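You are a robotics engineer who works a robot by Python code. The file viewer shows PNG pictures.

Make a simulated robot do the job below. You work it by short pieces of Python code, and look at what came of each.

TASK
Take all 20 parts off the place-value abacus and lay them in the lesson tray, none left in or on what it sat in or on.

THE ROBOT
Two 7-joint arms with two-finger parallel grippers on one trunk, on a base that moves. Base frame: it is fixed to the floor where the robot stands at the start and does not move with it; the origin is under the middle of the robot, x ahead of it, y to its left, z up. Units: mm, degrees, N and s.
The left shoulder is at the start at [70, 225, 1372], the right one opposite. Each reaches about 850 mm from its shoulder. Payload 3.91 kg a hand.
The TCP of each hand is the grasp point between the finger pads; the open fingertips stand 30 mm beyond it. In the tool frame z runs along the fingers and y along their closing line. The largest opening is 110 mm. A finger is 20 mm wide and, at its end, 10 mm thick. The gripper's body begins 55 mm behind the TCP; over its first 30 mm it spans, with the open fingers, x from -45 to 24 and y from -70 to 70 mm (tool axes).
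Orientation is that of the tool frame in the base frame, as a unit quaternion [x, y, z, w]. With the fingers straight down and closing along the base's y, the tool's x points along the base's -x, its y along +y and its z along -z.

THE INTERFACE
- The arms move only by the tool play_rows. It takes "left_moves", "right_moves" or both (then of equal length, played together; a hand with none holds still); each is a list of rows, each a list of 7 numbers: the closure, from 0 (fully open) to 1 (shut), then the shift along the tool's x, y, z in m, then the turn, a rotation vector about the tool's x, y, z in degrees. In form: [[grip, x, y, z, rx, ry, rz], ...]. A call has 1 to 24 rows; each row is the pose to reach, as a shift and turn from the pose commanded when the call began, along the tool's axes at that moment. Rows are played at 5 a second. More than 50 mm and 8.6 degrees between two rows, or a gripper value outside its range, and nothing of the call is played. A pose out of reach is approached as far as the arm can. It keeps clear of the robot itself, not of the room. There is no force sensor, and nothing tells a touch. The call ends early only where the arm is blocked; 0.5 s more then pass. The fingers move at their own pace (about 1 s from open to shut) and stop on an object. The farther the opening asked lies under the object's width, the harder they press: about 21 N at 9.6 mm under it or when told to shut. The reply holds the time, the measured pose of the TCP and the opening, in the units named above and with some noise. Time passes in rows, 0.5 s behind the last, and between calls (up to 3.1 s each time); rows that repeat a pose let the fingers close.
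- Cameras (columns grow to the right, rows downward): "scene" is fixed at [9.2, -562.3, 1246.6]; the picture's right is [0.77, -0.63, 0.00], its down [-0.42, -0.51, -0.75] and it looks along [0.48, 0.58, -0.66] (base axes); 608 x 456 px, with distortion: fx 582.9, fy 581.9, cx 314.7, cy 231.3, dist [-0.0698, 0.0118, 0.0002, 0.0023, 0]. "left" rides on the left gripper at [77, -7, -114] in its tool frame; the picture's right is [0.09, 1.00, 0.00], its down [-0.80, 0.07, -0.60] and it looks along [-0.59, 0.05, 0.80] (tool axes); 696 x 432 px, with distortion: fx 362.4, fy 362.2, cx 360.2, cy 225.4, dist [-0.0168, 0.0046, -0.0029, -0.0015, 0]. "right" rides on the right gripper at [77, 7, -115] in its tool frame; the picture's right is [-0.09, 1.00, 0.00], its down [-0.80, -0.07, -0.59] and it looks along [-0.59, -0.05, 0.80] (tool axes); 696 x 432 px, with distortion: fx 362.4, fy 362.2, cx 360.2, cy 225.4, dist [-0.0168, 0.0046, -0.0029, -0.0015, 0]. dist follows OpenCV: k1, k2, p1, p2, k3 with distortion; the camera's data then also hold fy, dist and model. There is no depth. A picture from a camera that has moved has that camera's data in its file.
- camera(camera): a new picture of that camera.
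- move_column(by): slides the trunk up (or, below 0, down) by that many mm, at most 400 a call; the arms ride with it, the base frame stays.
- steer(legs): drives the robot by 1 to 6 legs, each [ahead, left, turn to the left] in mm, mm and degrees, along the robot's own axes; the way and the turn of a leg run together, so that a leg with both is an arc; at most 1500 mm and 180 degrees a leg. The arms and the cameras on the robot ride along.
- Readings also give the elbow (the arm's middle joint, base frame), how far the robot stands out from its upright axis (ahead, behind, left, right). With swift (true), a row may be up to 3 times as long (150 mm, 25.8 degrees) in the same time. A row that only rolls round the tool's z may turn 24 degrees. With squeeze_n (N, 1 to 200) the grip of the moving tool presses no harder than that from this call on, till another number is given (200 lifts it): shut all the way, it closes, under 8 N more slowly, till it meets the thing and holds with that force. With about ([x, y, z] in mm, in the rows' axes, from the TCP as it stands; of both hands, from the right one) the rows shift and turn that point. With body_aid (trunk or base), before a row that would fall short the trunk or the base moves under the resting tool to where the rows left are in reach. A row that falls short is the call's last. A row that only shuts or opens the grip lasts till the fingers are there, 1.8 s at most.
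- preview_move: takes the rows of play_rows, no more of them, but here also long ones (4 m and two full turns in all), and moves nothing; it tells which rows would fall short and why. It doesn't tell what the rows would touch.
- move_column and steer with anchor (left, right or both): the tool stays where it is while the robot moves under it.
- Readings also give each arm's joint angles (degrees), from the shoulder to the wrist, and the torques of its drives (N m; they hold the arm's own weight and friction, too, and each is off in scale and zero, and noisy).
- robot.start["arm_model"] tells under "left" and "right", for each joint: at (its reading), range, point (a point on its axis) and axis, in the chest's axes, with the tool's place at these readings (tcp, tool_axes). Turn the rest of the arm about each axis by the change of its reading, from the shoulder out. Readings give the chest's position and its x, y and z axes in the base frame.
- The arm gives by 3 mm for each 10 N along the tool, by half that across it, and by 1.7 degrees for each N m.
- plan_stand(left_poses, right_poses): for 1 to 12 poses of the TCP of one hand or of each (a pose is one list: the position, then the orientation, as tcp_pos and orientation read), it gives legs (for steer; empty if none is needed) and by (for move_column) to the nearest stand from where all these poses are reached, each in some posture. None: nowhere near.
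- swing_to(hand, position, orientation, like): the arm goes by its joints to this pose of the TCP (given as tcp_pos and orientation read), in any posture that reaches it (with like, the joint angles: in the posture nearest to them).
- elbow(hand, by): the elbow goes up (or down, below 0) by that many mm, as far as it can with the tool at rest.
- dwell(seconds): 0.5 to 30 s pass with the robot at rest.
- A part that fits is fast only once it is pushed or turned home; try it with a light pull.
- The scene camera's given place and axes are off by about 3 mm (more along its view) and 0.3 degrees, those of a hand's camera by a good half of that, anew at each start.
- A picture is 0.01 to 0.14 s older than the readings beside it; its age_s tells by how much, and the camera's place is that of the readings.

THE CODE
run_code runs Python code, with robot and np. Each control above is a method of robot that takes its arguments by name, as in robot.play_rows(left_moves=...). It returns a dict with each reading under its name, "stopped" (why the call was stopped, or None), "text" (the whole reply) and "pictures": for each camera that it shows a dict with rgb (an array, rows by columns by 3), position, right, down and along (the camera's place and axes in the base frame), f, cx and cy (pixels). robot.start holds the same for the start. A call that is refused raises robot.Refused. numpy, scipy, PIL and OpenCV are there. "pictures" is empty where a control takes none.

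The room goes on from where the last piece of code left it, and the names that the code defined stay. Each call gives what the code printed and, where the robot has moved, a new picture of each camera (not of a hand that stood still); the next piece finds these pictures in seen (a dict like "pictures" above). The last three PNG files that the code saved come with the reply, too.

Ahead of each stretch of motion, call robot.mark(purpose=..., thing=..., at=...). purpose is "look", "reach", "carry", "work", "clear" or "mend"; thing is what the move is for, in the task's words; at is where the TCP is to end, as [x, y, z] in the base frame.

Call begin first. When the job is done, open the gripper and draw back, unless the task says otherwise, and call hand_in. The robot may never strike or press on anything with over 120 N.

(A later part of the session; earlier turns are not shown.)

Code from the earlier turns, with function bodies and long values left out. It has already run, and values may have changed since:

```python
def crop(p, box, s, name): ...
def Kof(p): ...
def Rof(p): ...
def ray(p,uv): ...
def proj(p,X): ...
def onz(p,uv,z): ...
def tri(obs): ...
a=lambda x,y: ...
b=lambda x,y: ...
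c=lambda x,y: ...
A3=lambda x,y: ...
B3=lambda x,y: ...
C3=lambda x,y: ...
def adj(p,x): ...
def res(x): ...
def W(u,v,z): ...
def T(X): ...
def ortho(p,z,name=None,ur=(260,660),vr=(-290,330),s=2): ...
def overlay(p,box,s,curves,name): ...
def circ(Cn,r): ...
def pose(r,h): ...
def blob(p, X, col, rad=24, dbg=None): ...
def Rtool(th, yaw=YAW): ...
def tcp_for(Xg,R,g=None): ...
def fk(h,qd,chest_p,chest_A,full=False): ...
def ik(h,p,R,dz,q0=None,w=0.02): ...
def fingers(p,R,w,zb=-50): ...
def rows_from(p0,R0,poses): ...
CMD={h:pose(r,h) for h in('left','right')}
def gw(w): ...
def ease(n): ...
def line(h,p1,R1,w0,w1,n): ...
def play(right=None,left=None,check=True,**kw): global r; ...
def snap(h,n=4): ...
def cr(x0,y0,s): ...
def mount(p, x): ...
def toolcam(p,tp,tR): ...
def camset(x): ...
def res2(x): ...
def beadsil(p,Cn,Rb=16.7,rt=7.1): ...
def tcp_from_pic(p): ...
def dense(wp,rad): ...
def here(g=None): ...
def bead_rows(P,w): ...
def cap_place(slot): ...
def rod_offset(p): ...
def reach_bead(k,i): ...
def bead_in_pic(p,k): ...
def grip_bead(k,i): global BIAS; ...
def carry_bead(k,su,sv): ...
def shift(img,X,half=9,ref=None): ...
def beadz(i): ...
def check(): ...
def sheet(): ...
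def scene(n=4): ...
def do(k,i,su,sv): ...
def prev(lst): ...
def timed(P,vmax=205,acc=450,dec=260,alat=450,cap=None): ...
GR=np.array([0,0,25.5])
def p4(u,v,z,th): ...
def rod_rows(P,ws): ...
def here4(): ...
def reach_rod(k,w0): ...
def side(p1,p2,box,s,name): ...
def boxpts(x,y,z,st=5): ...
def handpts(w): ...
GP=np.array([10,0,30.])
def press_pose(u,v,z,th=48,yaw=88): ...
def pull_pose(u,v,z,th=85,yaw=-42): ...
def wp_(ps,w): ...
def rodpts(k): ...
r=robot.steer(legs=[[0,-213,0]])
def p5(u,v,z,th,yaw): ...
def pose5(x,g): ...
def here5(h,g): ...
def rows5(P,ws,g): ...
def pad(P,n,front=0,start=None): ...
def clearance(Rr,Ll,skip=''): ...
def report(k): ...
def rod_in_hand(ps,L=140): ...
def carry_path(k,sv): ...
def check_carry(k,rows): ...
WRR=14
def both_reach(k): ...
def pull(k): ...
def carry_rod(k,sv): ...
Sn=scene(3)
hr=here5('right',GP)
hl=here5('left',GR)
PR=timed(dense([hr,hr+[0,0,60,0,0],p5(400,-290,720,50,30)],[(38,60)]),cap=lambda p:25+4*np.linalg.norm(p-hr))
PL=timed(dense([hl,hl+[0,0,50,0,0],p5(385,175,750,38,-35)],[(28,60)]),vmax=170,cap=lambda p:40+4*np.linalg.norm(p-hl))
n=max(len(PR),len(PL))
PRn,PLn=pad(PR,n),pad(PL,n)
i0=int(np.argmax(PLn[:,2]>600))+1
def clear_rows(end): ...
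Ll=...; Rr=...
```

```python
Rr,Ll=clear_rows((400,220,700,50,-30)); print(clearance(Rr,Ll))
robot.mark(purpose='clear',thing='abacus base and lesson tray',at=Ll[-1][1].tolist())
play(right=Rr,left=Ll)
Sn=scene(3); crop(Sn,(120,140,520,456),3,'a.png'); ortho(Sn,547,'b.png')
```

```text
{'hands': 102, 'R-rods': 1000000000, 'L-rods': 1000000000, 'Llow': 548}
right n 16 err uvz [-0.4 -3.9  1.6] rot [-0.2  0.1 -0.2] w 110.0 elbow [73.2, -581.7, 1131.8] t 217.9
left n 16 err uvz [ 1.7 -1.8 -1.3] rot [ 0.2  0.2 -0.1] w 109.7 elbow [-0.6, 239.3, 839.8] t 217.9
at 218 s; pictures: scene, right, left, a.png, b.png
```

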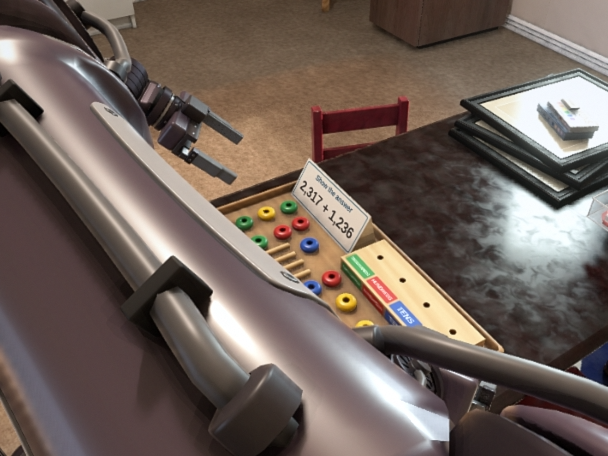

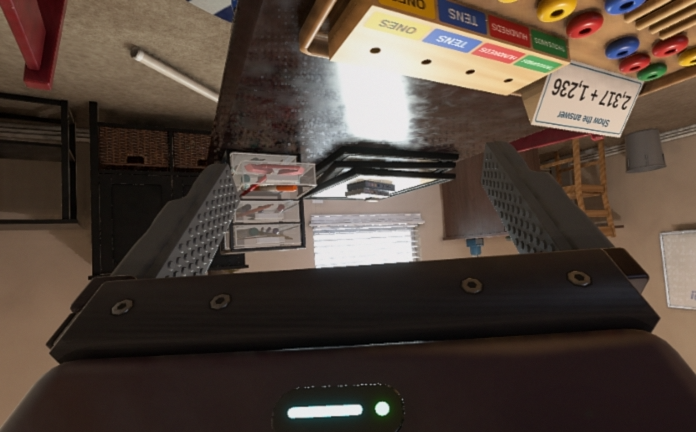

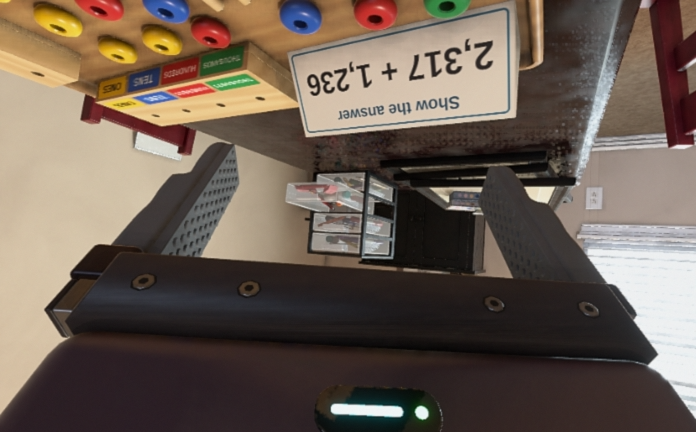

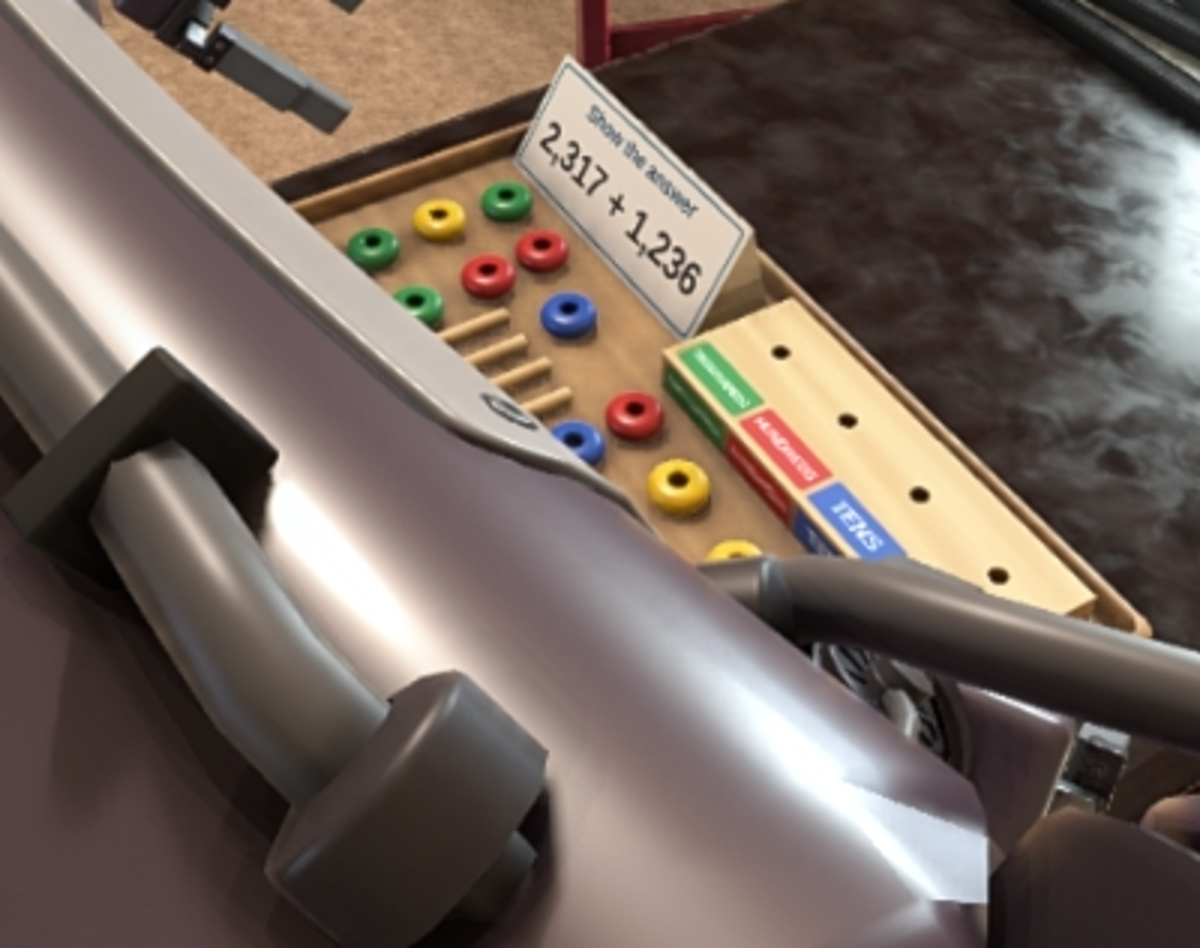

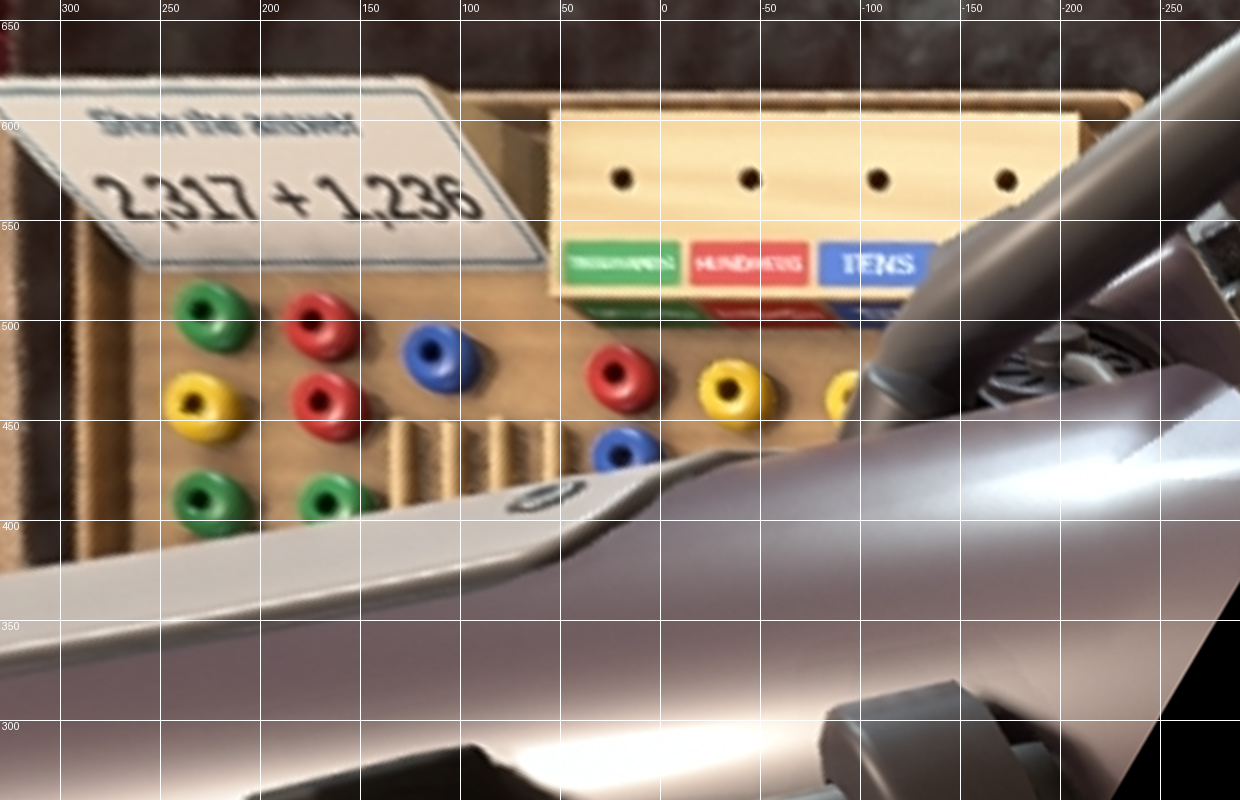

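Request:
hand_in()

```text
Handed in.
```

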